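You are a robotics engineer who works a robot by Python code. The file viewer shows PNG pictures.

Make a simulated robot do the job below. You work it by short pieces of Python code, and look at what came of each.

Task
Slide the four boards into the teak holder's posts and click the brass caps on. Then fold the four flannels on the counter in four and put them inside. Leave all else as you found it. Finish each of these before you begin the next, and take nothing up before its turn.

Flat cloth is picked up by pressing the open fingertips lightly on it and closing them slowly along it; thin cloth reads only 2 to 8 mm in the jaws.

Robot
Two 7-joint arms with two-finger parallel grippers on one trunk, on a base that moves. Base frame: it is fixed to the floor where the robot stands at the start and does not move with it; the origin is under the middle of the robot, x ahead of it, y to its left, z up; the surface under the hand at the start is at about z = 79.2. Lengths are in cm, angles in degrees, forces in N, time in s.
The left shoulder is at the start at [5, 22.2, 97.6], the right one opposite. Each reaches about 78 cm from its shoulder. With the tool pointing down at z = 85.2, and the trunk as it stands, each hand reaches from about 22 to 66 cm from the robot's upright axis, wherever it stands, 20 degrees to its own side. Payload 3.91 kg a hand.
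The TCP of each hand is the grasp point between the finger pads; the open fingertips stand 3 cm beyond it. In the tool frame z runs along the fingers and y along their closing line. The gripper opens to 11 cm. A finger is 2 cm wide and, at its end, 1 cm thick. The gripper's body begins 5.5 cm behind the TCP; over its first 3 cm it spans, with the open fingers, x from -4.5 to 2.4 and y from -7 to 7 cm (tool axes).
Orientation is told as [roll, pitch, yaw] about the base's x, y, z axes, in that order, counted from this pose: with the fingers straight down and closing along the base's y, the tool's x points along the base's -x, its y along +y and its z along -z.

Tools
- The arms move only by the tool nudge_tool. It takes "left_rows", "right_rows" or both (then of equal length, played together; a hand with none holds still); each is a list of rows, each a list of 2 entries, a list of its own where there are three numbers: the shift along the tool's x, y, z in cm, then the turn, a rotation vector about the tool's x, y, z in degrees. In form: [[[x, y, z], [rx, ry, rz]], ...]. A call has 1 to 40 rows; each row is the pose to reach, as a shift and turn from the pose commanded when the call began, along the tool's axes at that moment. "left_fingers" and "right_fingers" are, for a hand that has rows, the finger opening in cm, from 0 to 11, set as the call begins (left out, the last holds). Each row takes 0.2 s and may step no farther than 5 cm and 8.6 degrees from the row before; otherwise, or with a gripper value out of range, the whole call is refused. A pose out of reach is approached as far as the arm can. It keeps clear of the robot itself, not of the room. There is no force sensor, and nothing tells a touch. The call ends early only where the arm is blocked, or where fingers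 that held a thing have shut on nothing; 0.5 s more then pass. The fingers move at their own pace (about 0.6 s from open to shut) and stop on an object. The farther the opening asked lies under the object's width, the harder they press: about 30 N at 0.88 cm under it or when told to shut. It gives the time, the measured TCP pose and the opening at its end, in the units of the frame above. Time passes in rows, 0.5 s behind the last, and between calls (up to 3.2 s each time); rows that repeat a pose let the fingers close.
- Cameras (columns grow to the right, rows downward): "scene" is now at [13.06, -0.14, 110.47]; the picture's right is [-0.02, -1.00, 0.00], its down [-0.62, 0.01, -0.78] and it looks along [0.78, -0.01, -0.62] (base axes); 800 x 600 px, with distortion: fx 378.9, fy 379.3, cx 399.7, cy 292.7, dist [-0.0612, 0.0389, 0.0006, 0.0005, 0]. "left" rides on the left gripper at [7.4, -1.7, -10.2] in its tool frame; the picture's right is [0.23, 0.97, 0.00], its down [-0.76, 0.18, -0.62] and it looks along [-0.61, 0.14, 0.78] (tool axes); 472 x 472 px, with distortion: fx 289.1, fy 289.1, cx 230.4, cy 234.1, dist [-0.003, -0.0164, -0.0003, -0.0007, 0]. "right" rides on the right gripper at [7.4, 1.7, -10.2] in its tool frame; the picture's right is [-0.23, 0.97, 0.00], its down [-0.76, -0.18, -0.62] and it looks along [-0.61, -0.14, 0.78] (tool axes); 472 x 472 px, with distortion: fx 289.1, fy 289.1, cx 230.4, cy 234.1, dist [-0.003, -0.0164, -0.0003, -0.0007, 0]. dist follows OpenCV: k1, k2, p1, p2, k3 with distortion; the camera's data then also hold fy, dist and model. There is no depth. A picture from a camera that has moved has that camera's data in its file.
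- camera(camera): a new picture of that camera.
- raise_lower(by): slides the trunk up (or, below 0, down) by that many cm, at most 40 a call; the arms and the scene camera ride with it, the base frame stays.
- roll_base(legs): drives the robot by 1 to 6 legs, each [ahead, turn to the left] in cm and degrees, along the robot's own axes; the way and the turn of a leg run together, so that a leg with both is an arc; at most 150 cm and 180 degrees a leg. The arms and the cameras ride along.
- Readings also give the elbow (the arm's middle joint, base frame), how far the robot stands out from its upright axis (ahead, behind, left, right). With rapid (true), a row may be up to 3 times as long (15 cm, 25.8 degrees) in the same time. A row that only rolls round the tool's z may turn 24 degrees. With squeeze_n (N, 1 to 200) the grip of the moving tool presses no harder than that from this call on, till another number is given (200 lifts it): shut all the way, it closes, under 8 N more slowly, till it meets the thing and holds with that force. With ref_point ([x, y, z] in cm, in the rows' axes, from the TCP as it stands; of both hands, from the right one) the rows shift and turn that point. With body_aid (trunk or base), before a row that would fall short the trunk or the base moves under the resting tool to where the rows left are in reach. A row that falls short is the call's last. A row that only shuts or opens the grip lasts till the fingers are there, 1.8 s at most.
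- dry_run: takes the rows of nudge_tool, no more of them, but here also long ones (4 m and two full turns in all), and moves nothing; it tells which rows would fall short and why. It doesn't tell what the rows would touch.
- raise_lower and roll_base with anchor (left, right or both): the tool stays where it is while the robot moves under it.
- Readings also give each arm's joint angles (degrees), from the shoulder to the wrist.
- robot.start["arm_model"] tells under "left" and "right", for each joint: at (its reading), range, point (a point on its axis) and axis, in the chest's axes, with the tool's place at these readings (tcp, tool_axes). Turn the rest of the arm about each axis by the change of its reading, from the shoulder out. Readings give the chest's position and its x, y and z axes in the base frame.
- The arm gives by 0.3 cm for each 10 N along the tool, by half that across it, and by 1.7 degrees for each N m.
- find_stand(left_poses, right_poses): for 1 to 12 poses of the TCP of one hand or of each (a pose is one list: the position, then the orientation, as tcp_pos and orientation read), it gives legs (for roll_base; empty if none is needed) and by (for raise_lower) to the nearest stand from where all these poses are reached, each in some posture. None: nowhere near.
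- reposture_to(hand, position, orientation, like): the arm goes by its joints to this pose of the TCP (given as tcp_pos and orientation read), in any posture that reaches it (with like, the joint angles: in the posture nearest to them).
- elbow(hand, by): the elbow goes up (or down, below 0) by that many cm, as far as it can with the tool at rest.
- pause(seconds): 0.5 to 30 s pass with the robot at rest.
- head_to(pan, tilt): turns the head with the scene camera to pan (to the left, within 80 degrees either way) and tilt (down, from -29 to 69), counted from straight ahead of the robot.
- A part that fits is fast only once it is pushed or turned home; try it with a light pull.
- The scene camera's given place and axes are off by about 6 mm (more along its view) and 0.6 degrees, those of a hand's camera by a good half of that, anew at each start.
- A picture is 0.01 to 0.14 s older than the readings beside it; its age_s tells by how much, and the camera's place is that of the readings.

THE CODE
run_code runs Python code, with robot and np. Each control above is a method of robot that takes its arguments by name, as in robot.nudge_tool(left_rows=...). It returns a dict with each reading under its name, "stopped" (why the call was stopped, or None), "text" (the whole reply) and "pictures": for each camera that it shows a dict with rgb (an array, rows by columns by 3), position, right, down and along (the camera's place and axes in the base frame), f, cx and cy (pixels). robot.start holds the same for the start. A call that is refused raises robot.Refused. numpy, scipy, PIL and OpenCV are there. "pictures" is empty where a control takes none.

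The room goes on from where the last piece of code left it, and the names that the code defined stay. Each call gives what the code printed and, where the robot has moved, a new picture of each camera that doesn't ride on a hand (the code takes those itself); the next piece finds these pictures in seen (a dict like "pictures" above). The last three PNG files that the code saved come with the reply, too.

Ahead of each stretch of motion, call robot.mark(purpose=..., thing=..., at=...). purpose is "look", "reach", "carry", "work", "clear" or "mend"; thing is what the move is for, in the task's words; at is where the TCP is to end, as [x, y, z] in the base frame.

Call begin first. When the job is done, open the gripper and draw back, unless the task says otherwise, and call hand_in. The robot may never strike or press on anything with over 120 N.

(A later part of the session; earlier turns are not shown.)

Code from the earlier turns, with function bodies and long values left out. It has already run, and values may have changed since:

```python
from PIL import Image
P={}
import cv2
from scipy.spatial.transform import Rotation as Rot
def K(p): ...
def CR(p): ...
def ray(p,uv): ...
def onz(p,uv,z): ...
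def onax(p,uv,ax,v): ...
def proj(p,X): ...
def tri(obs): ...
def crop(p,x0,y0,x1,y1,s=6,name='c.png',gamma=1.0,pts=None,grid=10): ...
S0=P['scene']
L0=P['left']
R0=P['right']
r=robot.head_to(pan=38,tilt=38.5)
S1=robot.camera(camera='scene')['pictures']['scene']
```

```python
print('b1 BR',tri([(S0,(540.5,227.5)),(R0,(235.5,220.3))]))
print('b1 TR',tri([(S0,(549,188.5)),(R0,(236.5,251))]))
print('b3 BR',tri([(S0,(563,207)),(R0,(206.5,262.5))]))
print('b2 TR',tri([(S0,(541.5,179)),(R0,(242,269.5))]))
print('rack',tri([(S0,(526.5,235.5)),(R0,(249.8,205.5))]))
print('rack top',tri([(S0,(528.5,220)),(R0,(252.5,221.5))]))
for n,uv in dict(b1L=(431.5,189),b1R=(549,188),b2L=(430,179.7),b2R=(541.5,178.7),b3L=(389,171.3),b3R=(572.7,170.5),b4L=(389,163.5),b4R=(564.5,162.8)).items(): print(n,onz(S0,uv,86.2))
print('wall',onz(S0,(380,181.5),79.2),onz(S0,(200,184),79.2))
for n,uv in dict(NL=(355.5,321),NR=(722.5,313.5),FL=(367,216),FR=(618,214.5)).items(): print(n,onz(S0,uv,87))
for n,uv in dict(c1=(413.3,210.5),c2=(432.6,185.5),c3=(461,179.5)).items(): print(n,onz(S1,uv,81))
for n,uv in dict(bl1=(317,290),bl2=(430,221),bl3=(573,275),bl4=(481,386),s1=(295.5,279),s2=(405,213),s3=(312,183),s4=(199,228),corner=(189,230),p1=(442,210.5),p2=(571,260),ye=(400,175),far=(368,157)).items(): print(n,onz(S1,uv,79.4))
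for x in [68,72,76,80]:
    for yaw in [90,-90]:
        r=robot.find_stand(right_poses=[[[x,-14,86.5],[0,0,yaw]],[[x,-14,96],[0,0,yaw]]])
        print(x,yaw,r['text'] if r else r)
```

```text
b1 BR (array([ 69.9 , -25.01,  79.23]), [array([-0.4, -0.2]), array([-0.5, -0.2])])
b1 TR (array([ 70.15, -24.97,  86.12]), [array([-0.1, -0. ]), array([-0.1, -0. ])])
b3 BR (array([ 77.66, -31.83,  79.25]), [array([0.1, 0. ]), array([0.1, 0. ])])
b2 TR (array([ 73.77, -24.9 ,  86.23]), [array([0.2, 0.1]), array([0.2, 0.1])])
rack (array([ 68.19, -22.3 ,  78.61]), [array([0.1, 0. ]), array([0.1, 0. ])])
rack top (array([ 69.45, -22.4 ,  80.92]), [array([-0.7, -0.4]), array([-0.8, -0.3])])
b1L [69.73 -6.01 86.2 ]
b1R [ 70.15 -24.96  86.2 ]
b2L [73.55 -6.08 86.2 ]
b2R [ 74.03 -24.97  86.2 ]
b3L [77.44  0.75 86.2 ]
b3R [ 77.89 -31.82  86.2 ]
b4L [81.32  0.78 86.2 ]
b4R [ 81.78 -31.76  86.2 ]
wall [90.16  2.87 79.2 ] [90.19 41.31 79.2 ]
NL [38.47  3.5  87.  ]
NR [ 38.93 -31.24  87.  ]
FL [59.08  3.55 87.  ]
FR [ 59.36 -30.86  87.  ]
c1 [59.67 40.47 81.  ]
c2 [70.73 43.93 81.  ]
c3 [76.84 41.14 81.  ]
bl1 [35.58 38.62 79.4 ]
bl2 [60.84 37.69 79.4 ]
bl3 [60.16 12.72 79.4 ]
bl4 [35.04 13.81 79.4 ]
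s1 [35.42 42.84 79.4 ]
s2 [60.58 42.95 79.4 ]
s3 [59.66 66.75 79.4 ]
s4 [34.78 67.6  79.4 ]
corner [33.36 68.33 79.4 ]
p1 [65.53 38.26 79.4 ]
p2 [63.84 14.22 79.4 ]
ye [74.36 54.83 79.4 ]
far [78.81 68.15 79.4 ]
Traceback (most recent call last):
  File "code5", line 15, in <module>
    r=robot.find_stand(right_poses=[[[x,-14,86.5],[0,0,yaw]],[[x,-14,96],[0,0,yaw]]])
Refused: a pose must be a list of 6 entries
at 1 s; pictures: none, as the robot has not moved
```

```python
for x in [70,74,77.7,81.6]:
    for yaw in [90,-90]:
        r=robot.find_stand(right_poses=[[x,-15.5,87.5,0,0,yaw],[x,-15.5,96,0,0,yaw]])
        print(x,yaw,r['text'] if r else r)
AM=robot.start['arm_model']
R_0=np.diag([-1.,1,-1])
def Rori(o): return Rot.from_euler('xyz',o,degrees=True).as_matrix()@R_0
def ori_of(R): return Rot.from_matrix(R@R_0.T).as_euler('xyz',degrees=True)
def fk(h,q,full=False):
    m=AM[h]; R=np.eye(3); t=np.zeros(3); pts=[];axs=[]
    for i in range(7):
        a=np.array(m['axis'][i]);a=a/np.linalg.norm(a);p=np.array(m['point'][i])
        pts.append(R@p+t);axs.append(R@a)
        Ri=Rot.from_rotvec(a*np.radians(q[i]-m['at'][i])).as_matrix()
        t=t+R@(p-Ri@p); R=R@Ri
    T=R@np.array(m['tcp'])+t; A=R@np.array(m['tool_axes']).T
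    return (T,A,np.array(pts),np.array(axs)) if full else (T,A)
from scipy.optimize import least_squares
def ik(h,pos,R,q0,base=(0,0,0),cz=97.63,w=0.01):
    B=Rot.from_euler('z',base[2],degrees=True).as_matrix()
    p=B.T@(np.array(pos)-np.array([base[0],base[1],cz])); Rr=B.T@R
    rg=np.array(AM[h]['range'])
    def f(q):
        T,A=fk(h,q); return np.r_[T-p,Rot.from_matrix(A@Rr.T).as_rotvec()*30,w*(q-q0)/10]
    s=least_squares(f,np.clip(q0,rg[:,0]+2.1,rg[:,1]-2.1),bounds=(rg[:,0]+2,rg[:,1]-2))
    return s.x,np.linalg.norm(s.fun[:6])
qr=np.array(AM['right']['at']);ql=np.array(AM['left']['at'])
for h,q in [('right',qr),('left',ql)]:
  for yaw in [-90,-45,45,90]:
    print(h,yaw,ik(h,[45,-15 if h=='right' else 15,87],Rori([0,0,yaw]),q))
```

```text
70 90 legs: [[22.5, 0.0]]
by: 0.0
70 -90 legs: [[22.5, 0.0]]
by: 0.0
74 90 legs: [[0.0, 18.4], [23.72, 0.0], [0.0, -18.4]]
by: 10.0
74 -90 legs: [[0.0, 18.4], [23.72, 0.0], [0.0, -18.4]]
by: 10.0
77.7 90 legs: [[15.0, 0.0], [0.0, 30.0]]
by: 10.0
77.7 -90 legs: [[15.0, 0.0], [0.0, 30.0]]
by: 10.0
81.6 90 legs: [[0.0, -18.4], [23.72, 0.0], [0.0, 78.4]]
by: -10.0
81.6 -90 legs: [[0.0, -18.4], [23.72, 0.0], [0.0, 78.4]]
by: -10.0
right -90 (array([ 139.96,   19.73, -145.  ,   97.84,  -41.25,   61.73,  -48.74]), np.float64(0.000481894549730877))
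right -45 (array([ 134.95,   25.41, -136.46,   97.85,  -50.13,   67.13,  -87.9 ]), np.float64(0.00036981508465592497))
right 45 (array([ 122.52,   33.68, -117.96,   97.85,  -64.33,   78.93, -170.  ]), np.float64(0.00017407877532439435))
right 90 (array([  85.79,   31.35,  -67.64,  117.38,  -88.69,  113.  , -170.  ]), np.float64(12.92693666379642))
left -90 (array([  85.79,   31.34,  -67.66,  117.37,  -88.7 ,  113.  , -170.  ]), np.float64(12.931558906134608))
left -45 (array([ 114.22,   36.46, -106.56,   97.84,  -71.09,   85.93, -167.12]), np.float64(0.00010489508309118427))
left 45 (array([ 121.88,   33.94, -117.07,   97.85,  -64.9 ,   79.49,  -79.73]), np.float64(0.0002987918304272893))
left 90 (array([ 128.7 ,   30.33, -126.86,   97.84,  -58.17,   73.32,  -38.17]), np.float64(0.0004304848856452322))
at 1 s; pictures: scene
```

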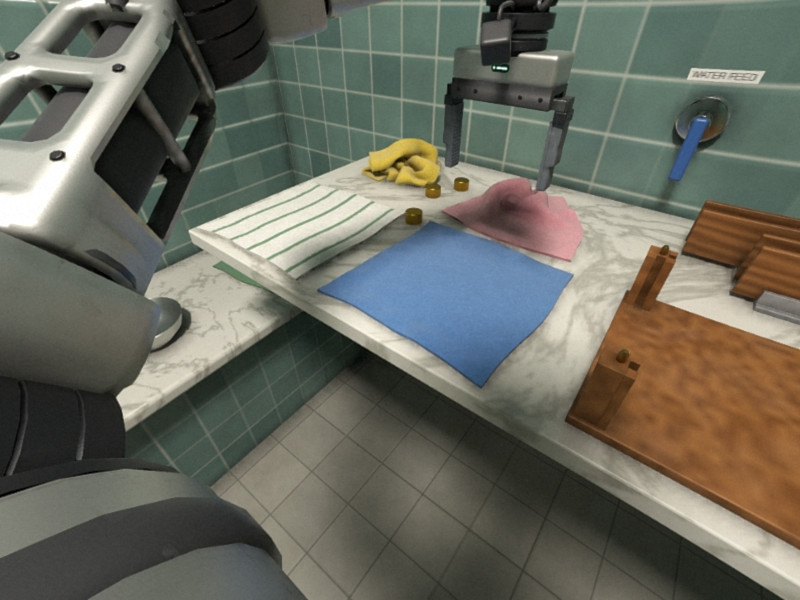

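```python
robot.mark(purpose='look',thing='room between the robot and the counter',at=[51.53,-21.5,105.53])
r=robot.head_to(pan=-10,tilt=69)
S2=robot.camera(camera='scene')['pictures']['scene']
print(S2['position'],S2['along'])
crop(S2,0,0,800,600,2,'s.png',gamma=0.7,grid=50)
```

```text
[  9.73  -1.   106.47] [ 0.36 -0.06 -0.93]
at 3 s; pictures: scene, s.png
```

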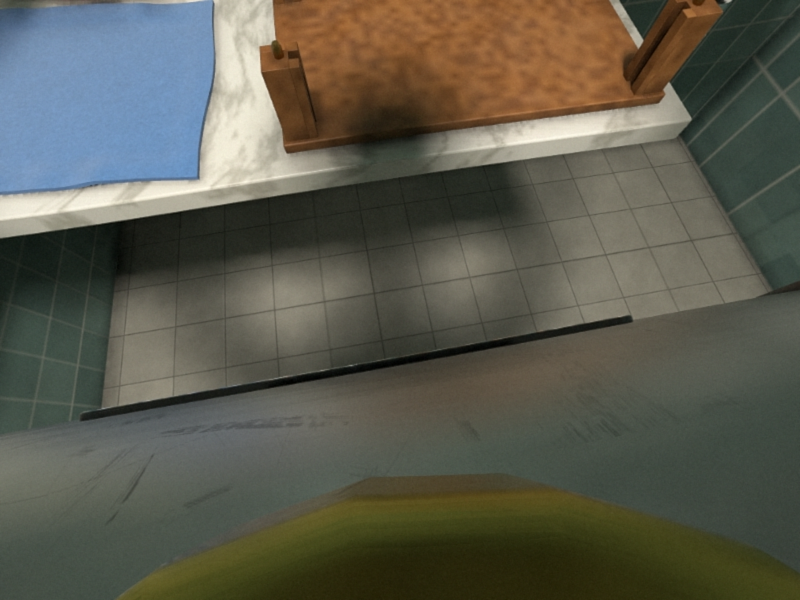

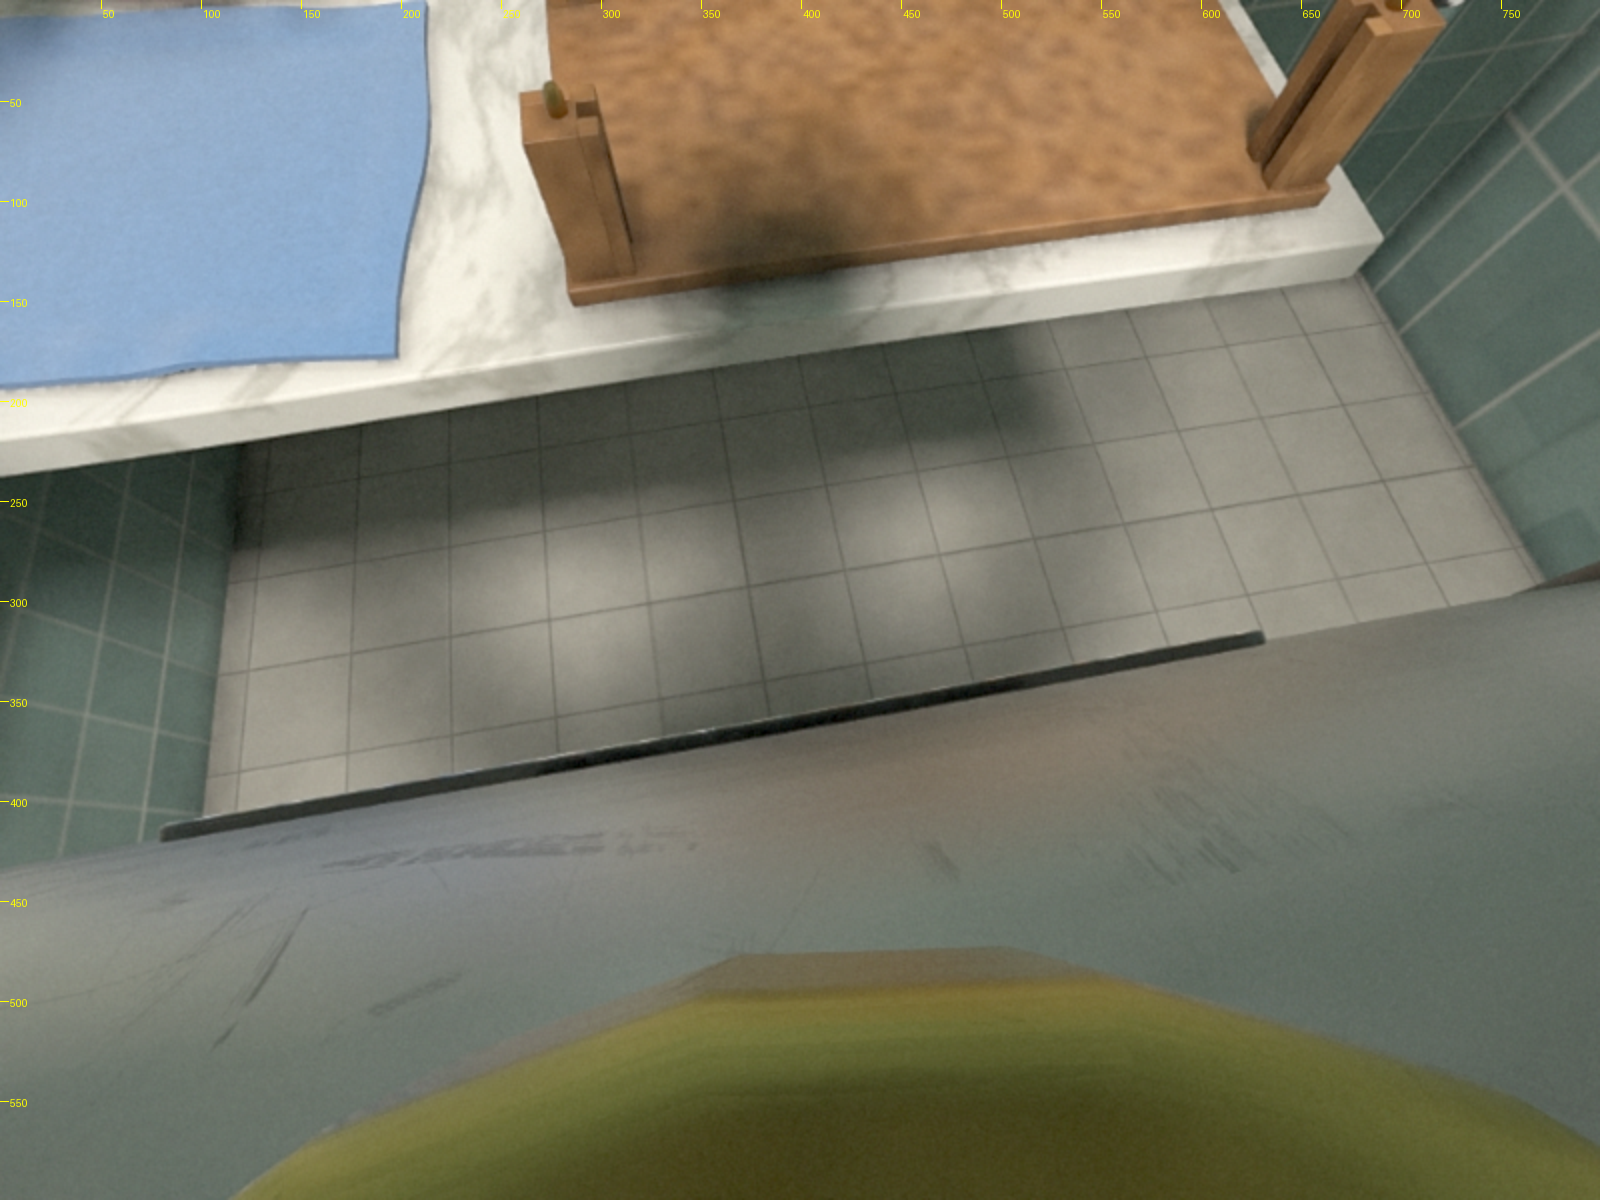

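```python
from scipy.spatial.transform import Slerp
CMD={h:[np.array(robot.start[h+'_tcp_pos'],float),Rori(robot.start[h+'_orientation'])] for h in ['left','right']}
def to_rows(h,poses):
    p0,R0_=CMD[h]
    return [[[float(v) for v in R0_.T@(np.array(p)-p0)],[float(v) for v in Rot.from_matrix(R0_.T@R).as_rotvec(degrees=True)]] for p,R in poses]
def dry(h,poses):
    r=robot.dry_run(**{h+'_rows':to_rows(h,poses)}); return r['text']
for x in [56,58,60,61,62,63]:
    print(x,dry('right',[([50,-15.5,96],Rori([0,0,-90])),([x,-15.5,96],Rori([0,0,-90])),([x,-15.5,87.5],Rori([0,0,-90]))]))
for x in [26,22,18,15]:
    print(x,dry('right',[([40,-15.5,96],Rori([0,0,-90])),([x,-13.5,96],Rori([0,0,-90])),([x,-13.5,87.5],Rori([0,0,-90]))]))
```

```text
56 every row is in reach
58 every row is in reach
60 every row is in reach
61 right hand would fall short: row 2 (row 2: the arm is stretched; short by 0.5 cm and 0.0 degrees; another posture of the arm reaches the last pose; with body_aid the robot looks for a place from which the rows are in reach)
62 right hand would fall short: row 2 (row 2: the arm is stretched; short by 1.3 cm and 0.0 degrees; another posture of the arm reaches the last pose; with body_aid the robot looks for a place from which the rows are in reach)
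63 right hand would fall short: row 2, 3 (row 2: the arm is stretched; short by 2.3 cm and 0.0 degrees; the last pose is in reach with the trunk moved by 5.0 cm; with body_aid the robot looks for a place from which the rows are in reach)
26 every row is in reach
22 right hand would fall short: row 3 (row 3: joint 4 at its end (1 is at the shoulder); short by 1.8 cm and 0.0 degrees; the last pose is in reach with the trunk moved by -5.0 cm; with body_aid the robot looks for a place from which the rows are in reach)
18 right hand would fall short: row 3 (row 3: joint 4 at its end (1 is at the shoulder); short by 6.5 cm and 0.0 degrees; the last pose is in reach with the trunk moved by -10.0 cm; with body_aid the robot looks for a place from which the rows are in reach)
15 right hand would fall short: row 2, 3 (row 2: the arm would meet the robot's body; short by 2.5 cm and 0.0 degrees; no clear posture reaches the last pose from here; it does with the base -10.0 cm ahead and 0.0 to the left; with body_aid the robot looks for a place from which the rows are in reach)
at 3 s; pictures: scene
```

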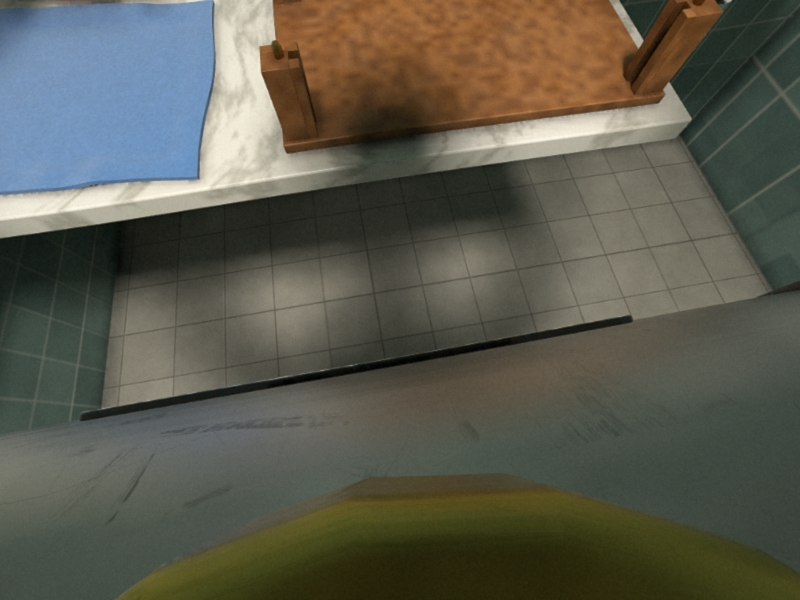

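```python
LAST=[robot.start]
def rd(): return LAST[0]
def meas(h): r=rd(); return np.array(r[h+'_tcp_pos'],float),Rori(r[h+'_orientation'])
def asR(o): 
    o=np.array(o,float)
    return o if o.shape==(3,3) else (Rori([0,0,float(o)]) if o.ndim==0 else Rori(o))
def dense(h,wps,rnd=2.0,start=None):
    P0,R0_=start if start is not None else CMD[h]
    pts=[np.array(P0,float)]+[np.array(w[0],float) for w in wps]
    Rs=[R0_]
    for w in wps: Rs.append(Rs[-1] if w[1] is None else asR(w[1]))
    out=[]
    def seg(i,s):
        rv=Rot.from_matrix(Rs[i].T@Rs[i+1]).as_rotvec()
        return pts[i]+(pts[i+1]-pts[i])*s, Rs[i]@Rot.from_rotvec(rv*s).as_matrix()
    n=len(pts)-1
    Ls=[max(np.linalg.norm(pts[i+1]-pts[i]),1e-6) for i in range(n)]
    for i in range(n):
        a=0 if i==0 else min(0.45,rnd/Ls[i]); b=1 if i==n-1 else 1-min(0.45,rnd/Ls[i])
        for s in np.linspace(a,b,60): out.append(seg(i,s))
        if i<n-1 and rnd>0:
            a2=min(0.45,rnd/Ls[i+1])
            for t in np.linspace(0,1,22)[1:-1]:
                pa,Ra=seg(i,b+(1-b)*t); pb,Rb=seg(i+1,a2*t)
                rv=Rot.from_matrix(Ra.T@Rb).as_rotvec()
                out.append((pa+(pb-pa)*t,Ra@Rot.from_rotvec(rv*t).as_matrix()))
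    return out
def cost(D,v,w):
    c=[0]
    for (p,R),(q,S) in zip(D[:-1],D[1:]):
        c.append(c[-1]+max(np.linalg.norm(q-p)/v,np.degrees(Rot.from_matrix(R.T@S).magnitude())/w)+1e-9)
    return np.array(c)
def sample(D,c,n):
    wts=np.ones(n)
    if n>=4: wts[0]=wts[-1]=0.5
    if n>=7: wts[0]=wts[-1]=0.35; wts[1]=wts[-2]=0.75
    s=np.cumsum(wts)/wts.sum()*c[-1]; out=[]
    for x in s:
        i=min(max(np.searchsorted(c,x)-1,0),len(c)-2); t=min(1,(x-c[i])/(c[i+1]-c[i]))
        (p,R),(q,S)=D[i],D[i+1]
        out.append((p+(q-p)*t,R@Rot.from_rotvec(Rot.from_matrix(R.T@S).as_rotvec()*t).as_matrix()))
    return out
def nrows(c):
    L=c[-1]; n=max(1,int(np.ceil(L-1e-6)))
    if n>=4: n=int(np.ceil(L+1))
    if n>=7: n=int(np.ceil(L+1.8))
    return n
def show(r,hs=('left','right')):
    for h in hs:
        p,R=meas(h)
        print(h,'pos',p,'ori',r[h+'_orientation'],'gap',r[h+'_finger_gap'],'err',p-CMD[h][0],Rot.from_matrix(R@CMD[h][1].T).as_rotvec(degrees=True),'q',r[h+'_joint angles'],'elb',r[h+'_elbow'])
    print('t',r['t'],'stopped',r['stopped'],'chest',r['chest position'])
def play(poses,fing={},quiet=False,**kw):
    a={}
    for h in poses:
        a[h+'_rows']=to_rows(h,poses[h])
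        if fing.get(h) is not None: a[h+'_fingers']=float(fing[h])
    r=robot.nudge_tool(**a,**kw); LAST[0]=r
    for h in poses:
        CMD[h]=[np.array(poses[h][-1][0],float),poses[h][-1][1]]
        if r['stopped']: CMD[h]=list(meas(h))
    if not quiet or r['stopped']: show(r,list(poses))
    if r['stopped']: print(r['text'])
    return r
def plan(left=None,right=None,v=4.5,w=8.2,rnd=2.0,pre=0,post=0,nmin=1):
    W={h:x for h,x in [('left',left),('right',right)] if x is not None}
    D={h:dense(h,W[h],rnd) for h in W}; C={h:cost(D[h],v,w) for h in W}
    n=max(nmin,max(nrows(C[h]) for h in W))
    return {h:[tuple(CMD[h])]*pre+sample(D[h],C[h],n)+[D[h][-1]]*post for h in W}
def dryp(poses):
    return robot.dry_run(**{h+'_rows':to_rows(h,poses[h]) for h in poses})['text']
def go(left=None,right=None,lf=None,rf=None,v=4.5,w=8.2,rnd=2.0,pre=0,post=0,nmin=1,check=True,quiet=False,**kw):
    poses=plan(left,right,v,w,rnd,pre,post,nmin)
    n=len(list(poses.values())[0])
    if check and n<=40:
        t=dryp(poses)
        if 'every row is in reach' not in t or 'fall short' in t: raise RuntimeError(t)
    for i in range(0,n,40):
        r=play({h:poses[h][i:i+40] for h in poses},{'left':lf,'right':rf},quiet,**kw)
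        if r['stopped']: break
    return r
def body(fn,**kw):
    off={h:(meas(h)[1].T@(CMD[h][0]-meas(h)[0]),meas(h)[1].T@CMD[h][1]) for h in CMD}
    r=getattr(robot,fn)(**kw); LAST[0]=r
    for h in CMD:
        p,R=meas(h); CMD[h]=[p+R@off[h][0],R@off[h][1]]
    show(r); print(r['robot x, y, heading'],r['chest axes'][0],r['stands out'])
    return r
def pic(c):
    r=robot.camera(camera=c); p=r['pictures'][c]; p['cam']=c
    if 'left_tcp_pos' in r: LAST[0]={**LAST[0],**{k:v for k,v in r.items() if k not in('pictures','text','stopped')}}
    p['rd']={k:v for k,v in rd().items() if k not in('pictures','text','arm_model')}
    return p
def picavg(c,n=4):
    ps=[pic(c) for i in range(n)]; p=ps[-1]
    p['rgb']=np.mean([q['rgb'].astype(float) for q in ps],0).round().astype(np.uint8); return p
def full(p,name='s.png',s=2,gamma=0.85,pts=None):
    h,w=p['rgb'].shape[:2]; crop(p,0,0,w,h,s,name,gamma=gamma,grid=50,pts=pts)
for p,c in [(S0,'scene'),(S1,'scene'),(S2,'scene'),(L0,'left'),(R0,'right')]: p['cam']=c
robot.mark(purpose='reach',thing='first short board',at=[50,-15.5,104])
r=robot.head_to(pan=-17,tilt=52); LAST[0]=r
go(right=[([50,-15.5,104],-90)],rf=3.0)
R1=picavg('right'); S3=picavg('scene')
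full(R1,'r.png'); 
a=pic('right');b=pic('right'); print(np.abs(a['rgb'].astype(int)-b['rgb']).mean(), rd()['t'])
```

```text
right pos [ 49.99 -15.53 104.03] ori [0.0, 0.0, -90.2] gap 2.98 err [-0.01 -0.03  0.03] [ 0.   0.  -0.2] q [137.6, 17.7, -127.1, 62.8, -42.6, 96.8, -57.1] elb [25.3, -29.7, 118.1]
t 7.2 stopped None chest [-0.0, -0.0, 97.65]
7.05773454706502 7.2
at 7 s; pictures: scene, r.png
```

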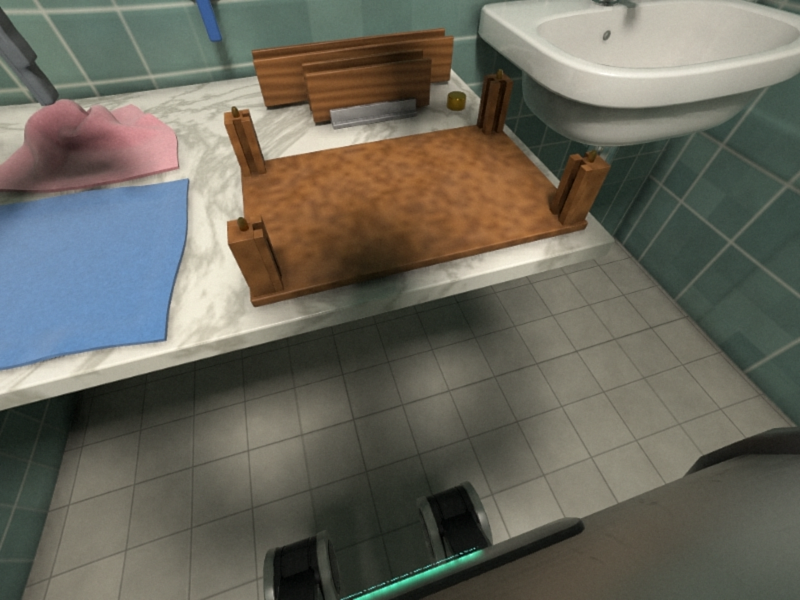

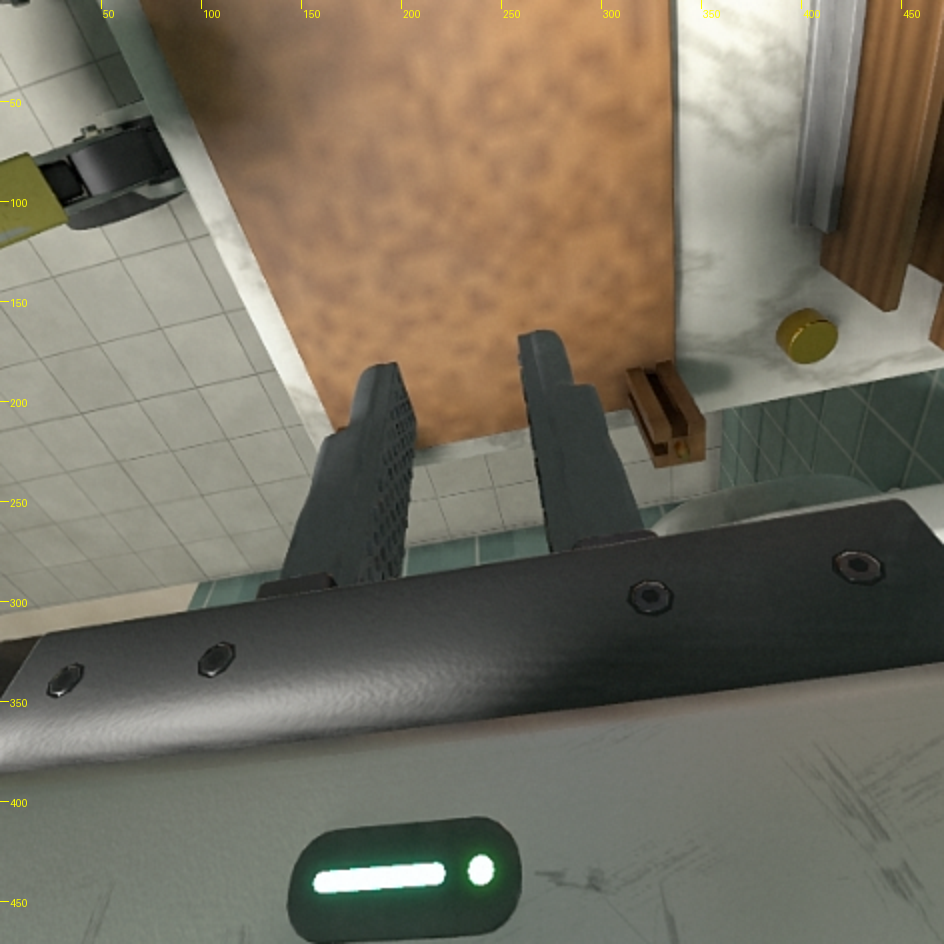

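```python
robot.mark(purpose='reach',thing='first short board',at=[70,-15.5,109])
body('raise_lower',by=5)
t0=rd()['t']
body('roll_base',legs=[[19.5,0]])
print(rd()['t']-t0)
R2=picavg('right',6); S4=picavg('scene',6); L2=picavg('left',6)
full(R2,'r.png'); full(S4,'s.png'); full(L2,'l.png')
```

```text
left pos [ 52.78  24.02 101.24] ori [0.1, 0.1, 0.1] gap 11.0 err [0. 0. 0.] [ 0.  -0.   0.1] q [120.9, 33.5, -109.8, 67.3, -65.9, 98.3, -148.9] elb [27.5, 37.1, 115.3]
right pos [ 50.02 -15.55 108.95] ori [0.0, 0.0, -90.1] gap 2.98 err [-0.01 -0.03  0.03] [ 0.   0.  -0.2] q [137.5, 17.8, -126.9, 62.8, -42.9, 96.9, -57.1] elb [25.4, -29.8, 123.0]
t 8.4 stopped None chest [0.01, 0.0, 102.62]
[0.1, -0.15, -0.2] [1.0, 0.0, -0.0001] [58.0, 29.0, 44.0, 37.0]
left pos [ 72.29  23.97 101.3 ] ori [0.1, 0.0, 0.0] gap 11.0 err [0. 0. 0.] [ 0.  -0.   0.1] q [120.9, 33.4, -109.8, 67.2, -65.9, 98.4, -148.9] elb [47.0, 37.0, 115.3]
right pos [ 69.51 -15.51 108.99] ori [0.0, 0.0, -90.0] gap 2.98 err [-0.01 -0.03  0.03] [ 0.   0.  -0.2] q [137.5, 17.7, -126.9, 62.7, -42.9, 96.9, -57.2] elb [44.9, -29.8, 123.1]
t 10.3 stopped None chest [19.52, -0.0, 102.62]
[19.35, 0.23, -0.2] [1.0, 0.0, -0.0002] [58.0, 29.0, 44.0, 37.0]
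1.9000000000000004
at 10 s; pictures: scene, r.png, s.png, l.png
```

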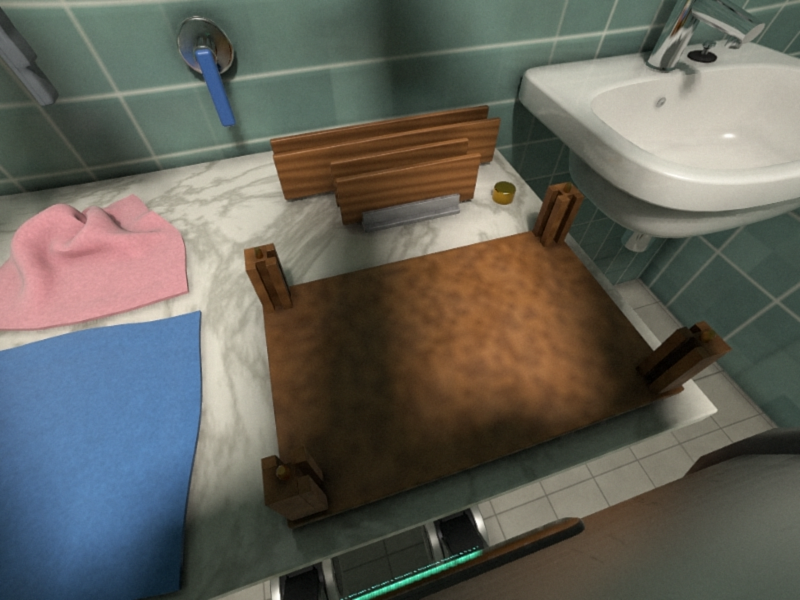

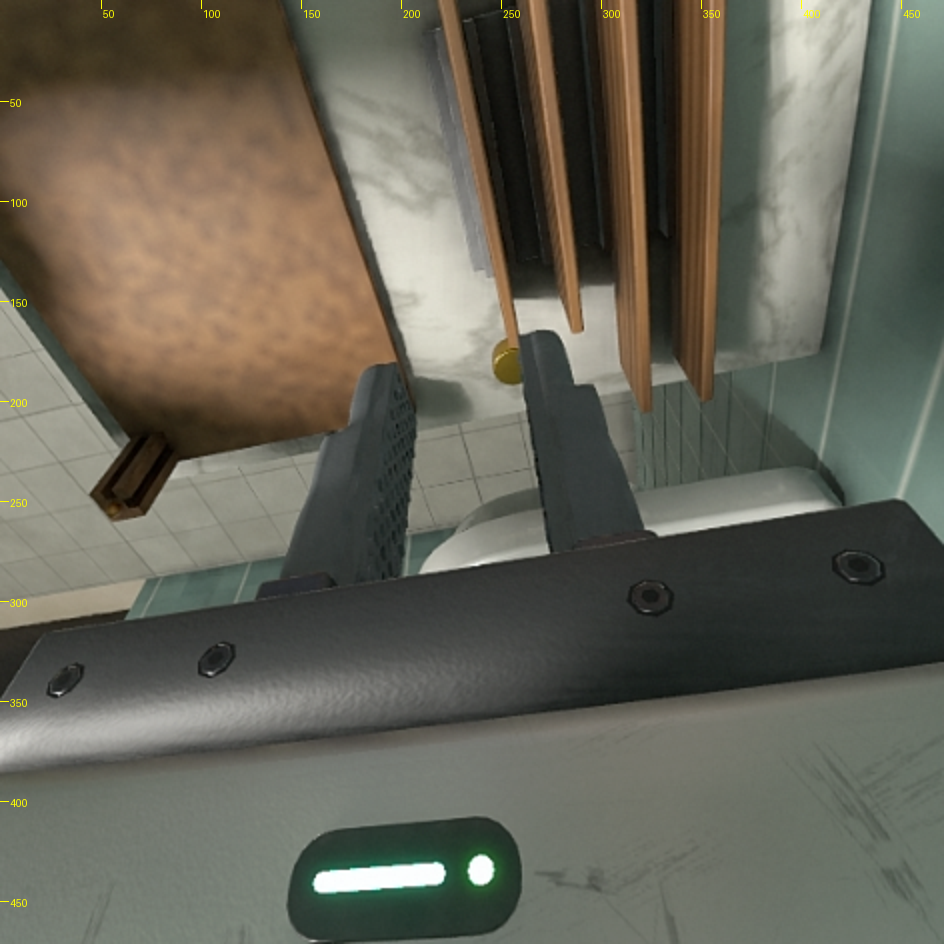

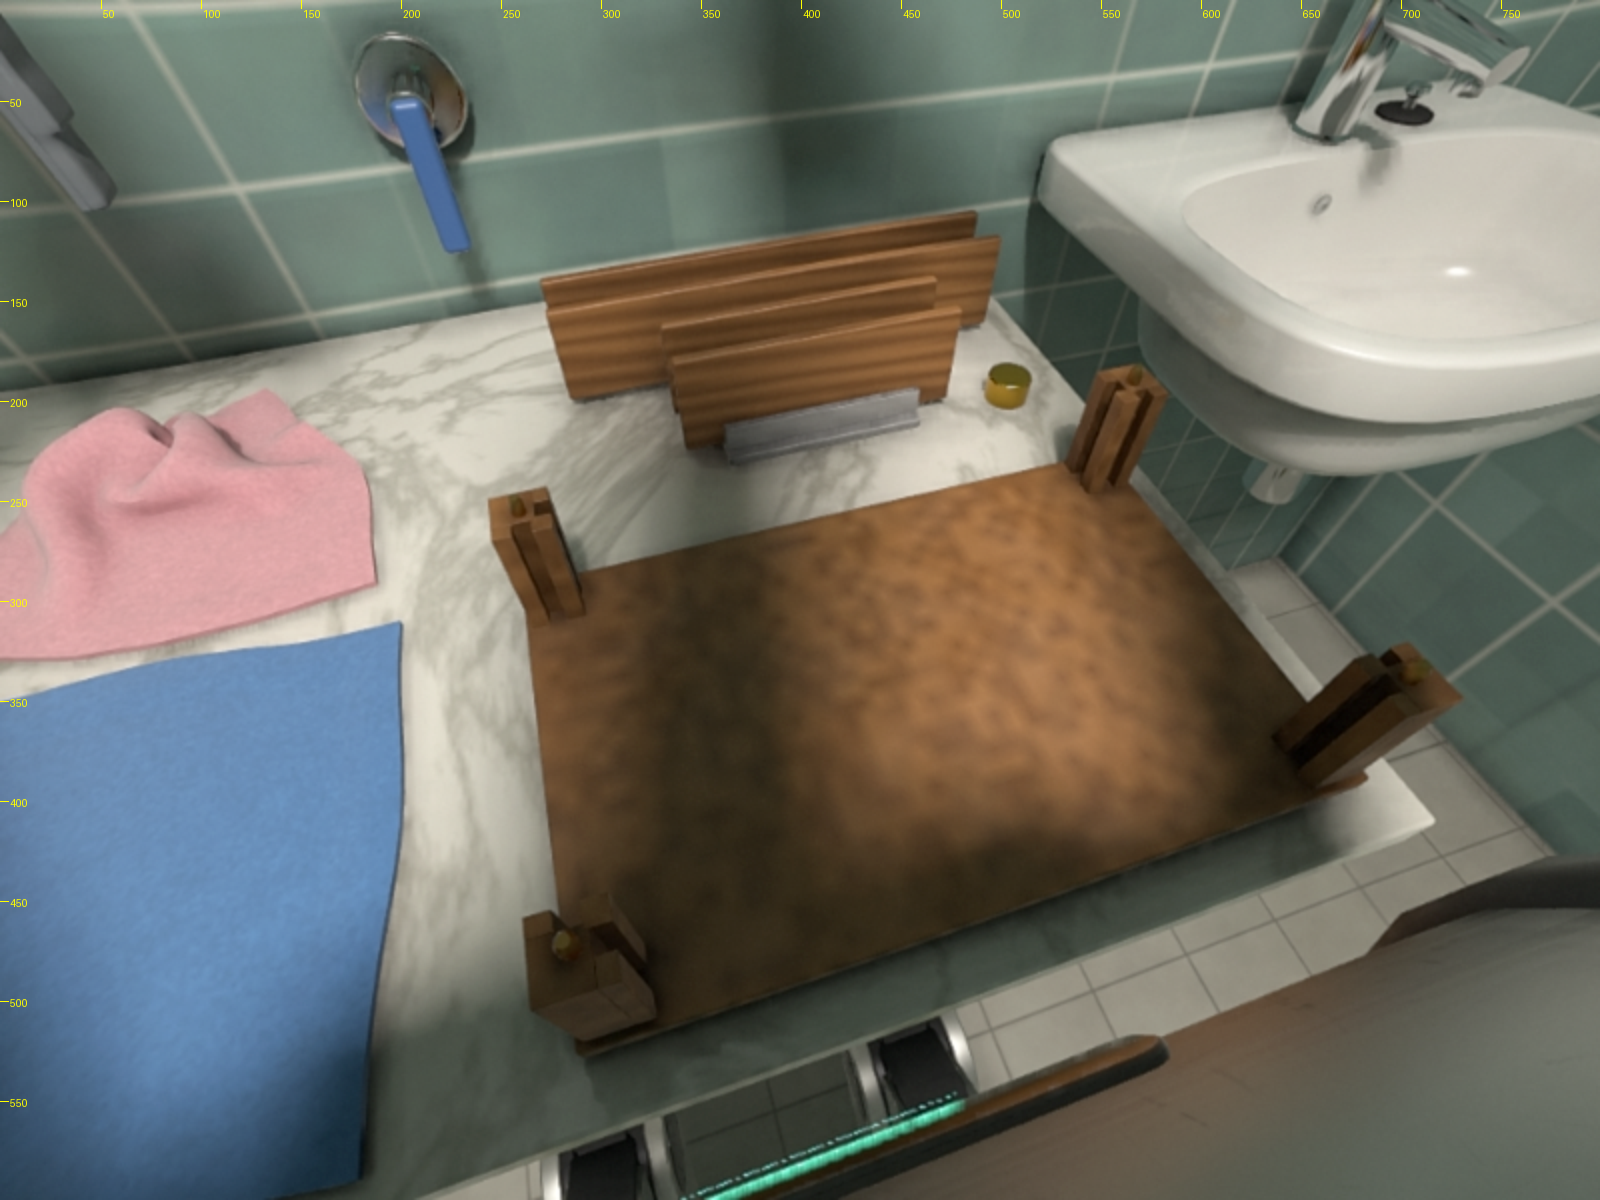

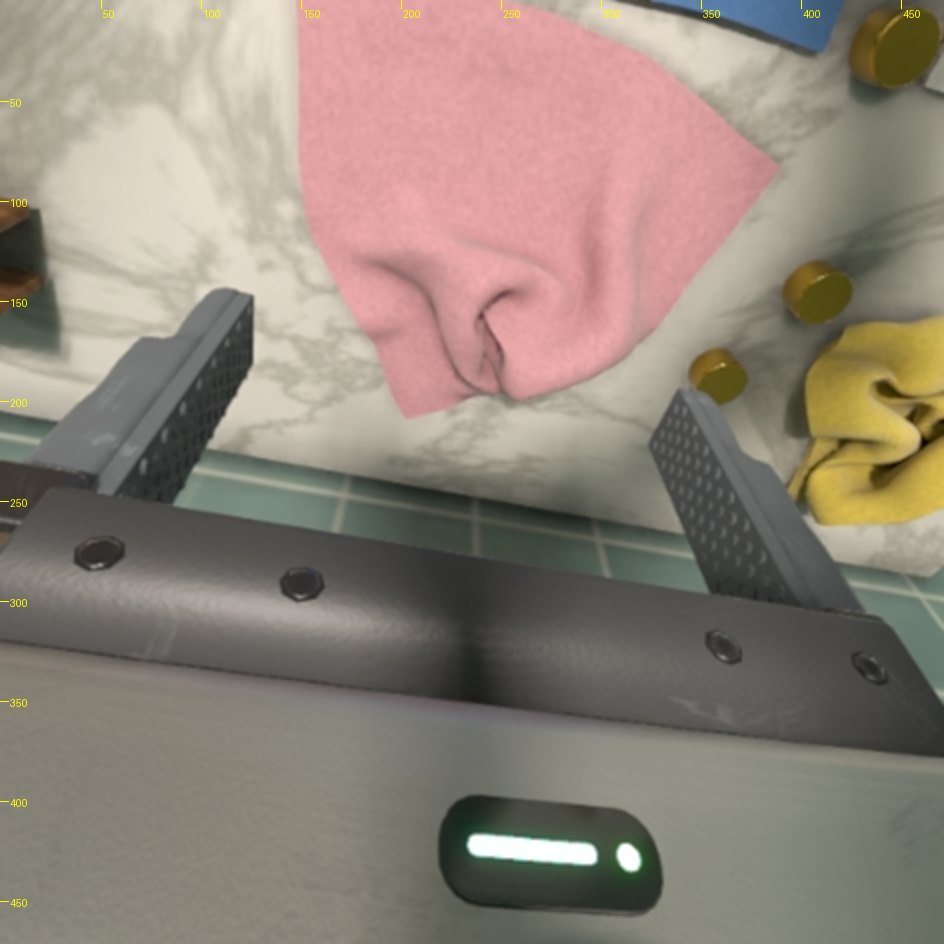

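```python
def mosaic(ims,name,cols=2):
    w=max(i.size[0] for i in ims);h=max(i.size[1] for i in ims);rows=(len(ims)+cols-1)//cols
    M=Image.new('RGB',(w*cols,h*rows))
    for k,i in enumerate(ims): M.paste(i,((k%cols)*w,(k//cols)*h))
    M.save(name)
mosaic([crop(S4,235,235,305,305,10,None,0.6),crop(S4,525,175,595,245,10,None,0.6),crop(S4,255,440,325,510,10,None,0.5),crop(S4,665,310,735,380,10,None,0.5)],'a.png')
mosaic([crop(R1,300,172,370,242,10,None,0.6),crop(R2,35,205,105,275,10,None,0.5),crop(R2,235,120,305,190,10,None,0.8),crop(R2,295,145,365,215,10,None,0.8)],'b.png')
```

```text
at 10 s; pictures: a.png, b.png
```

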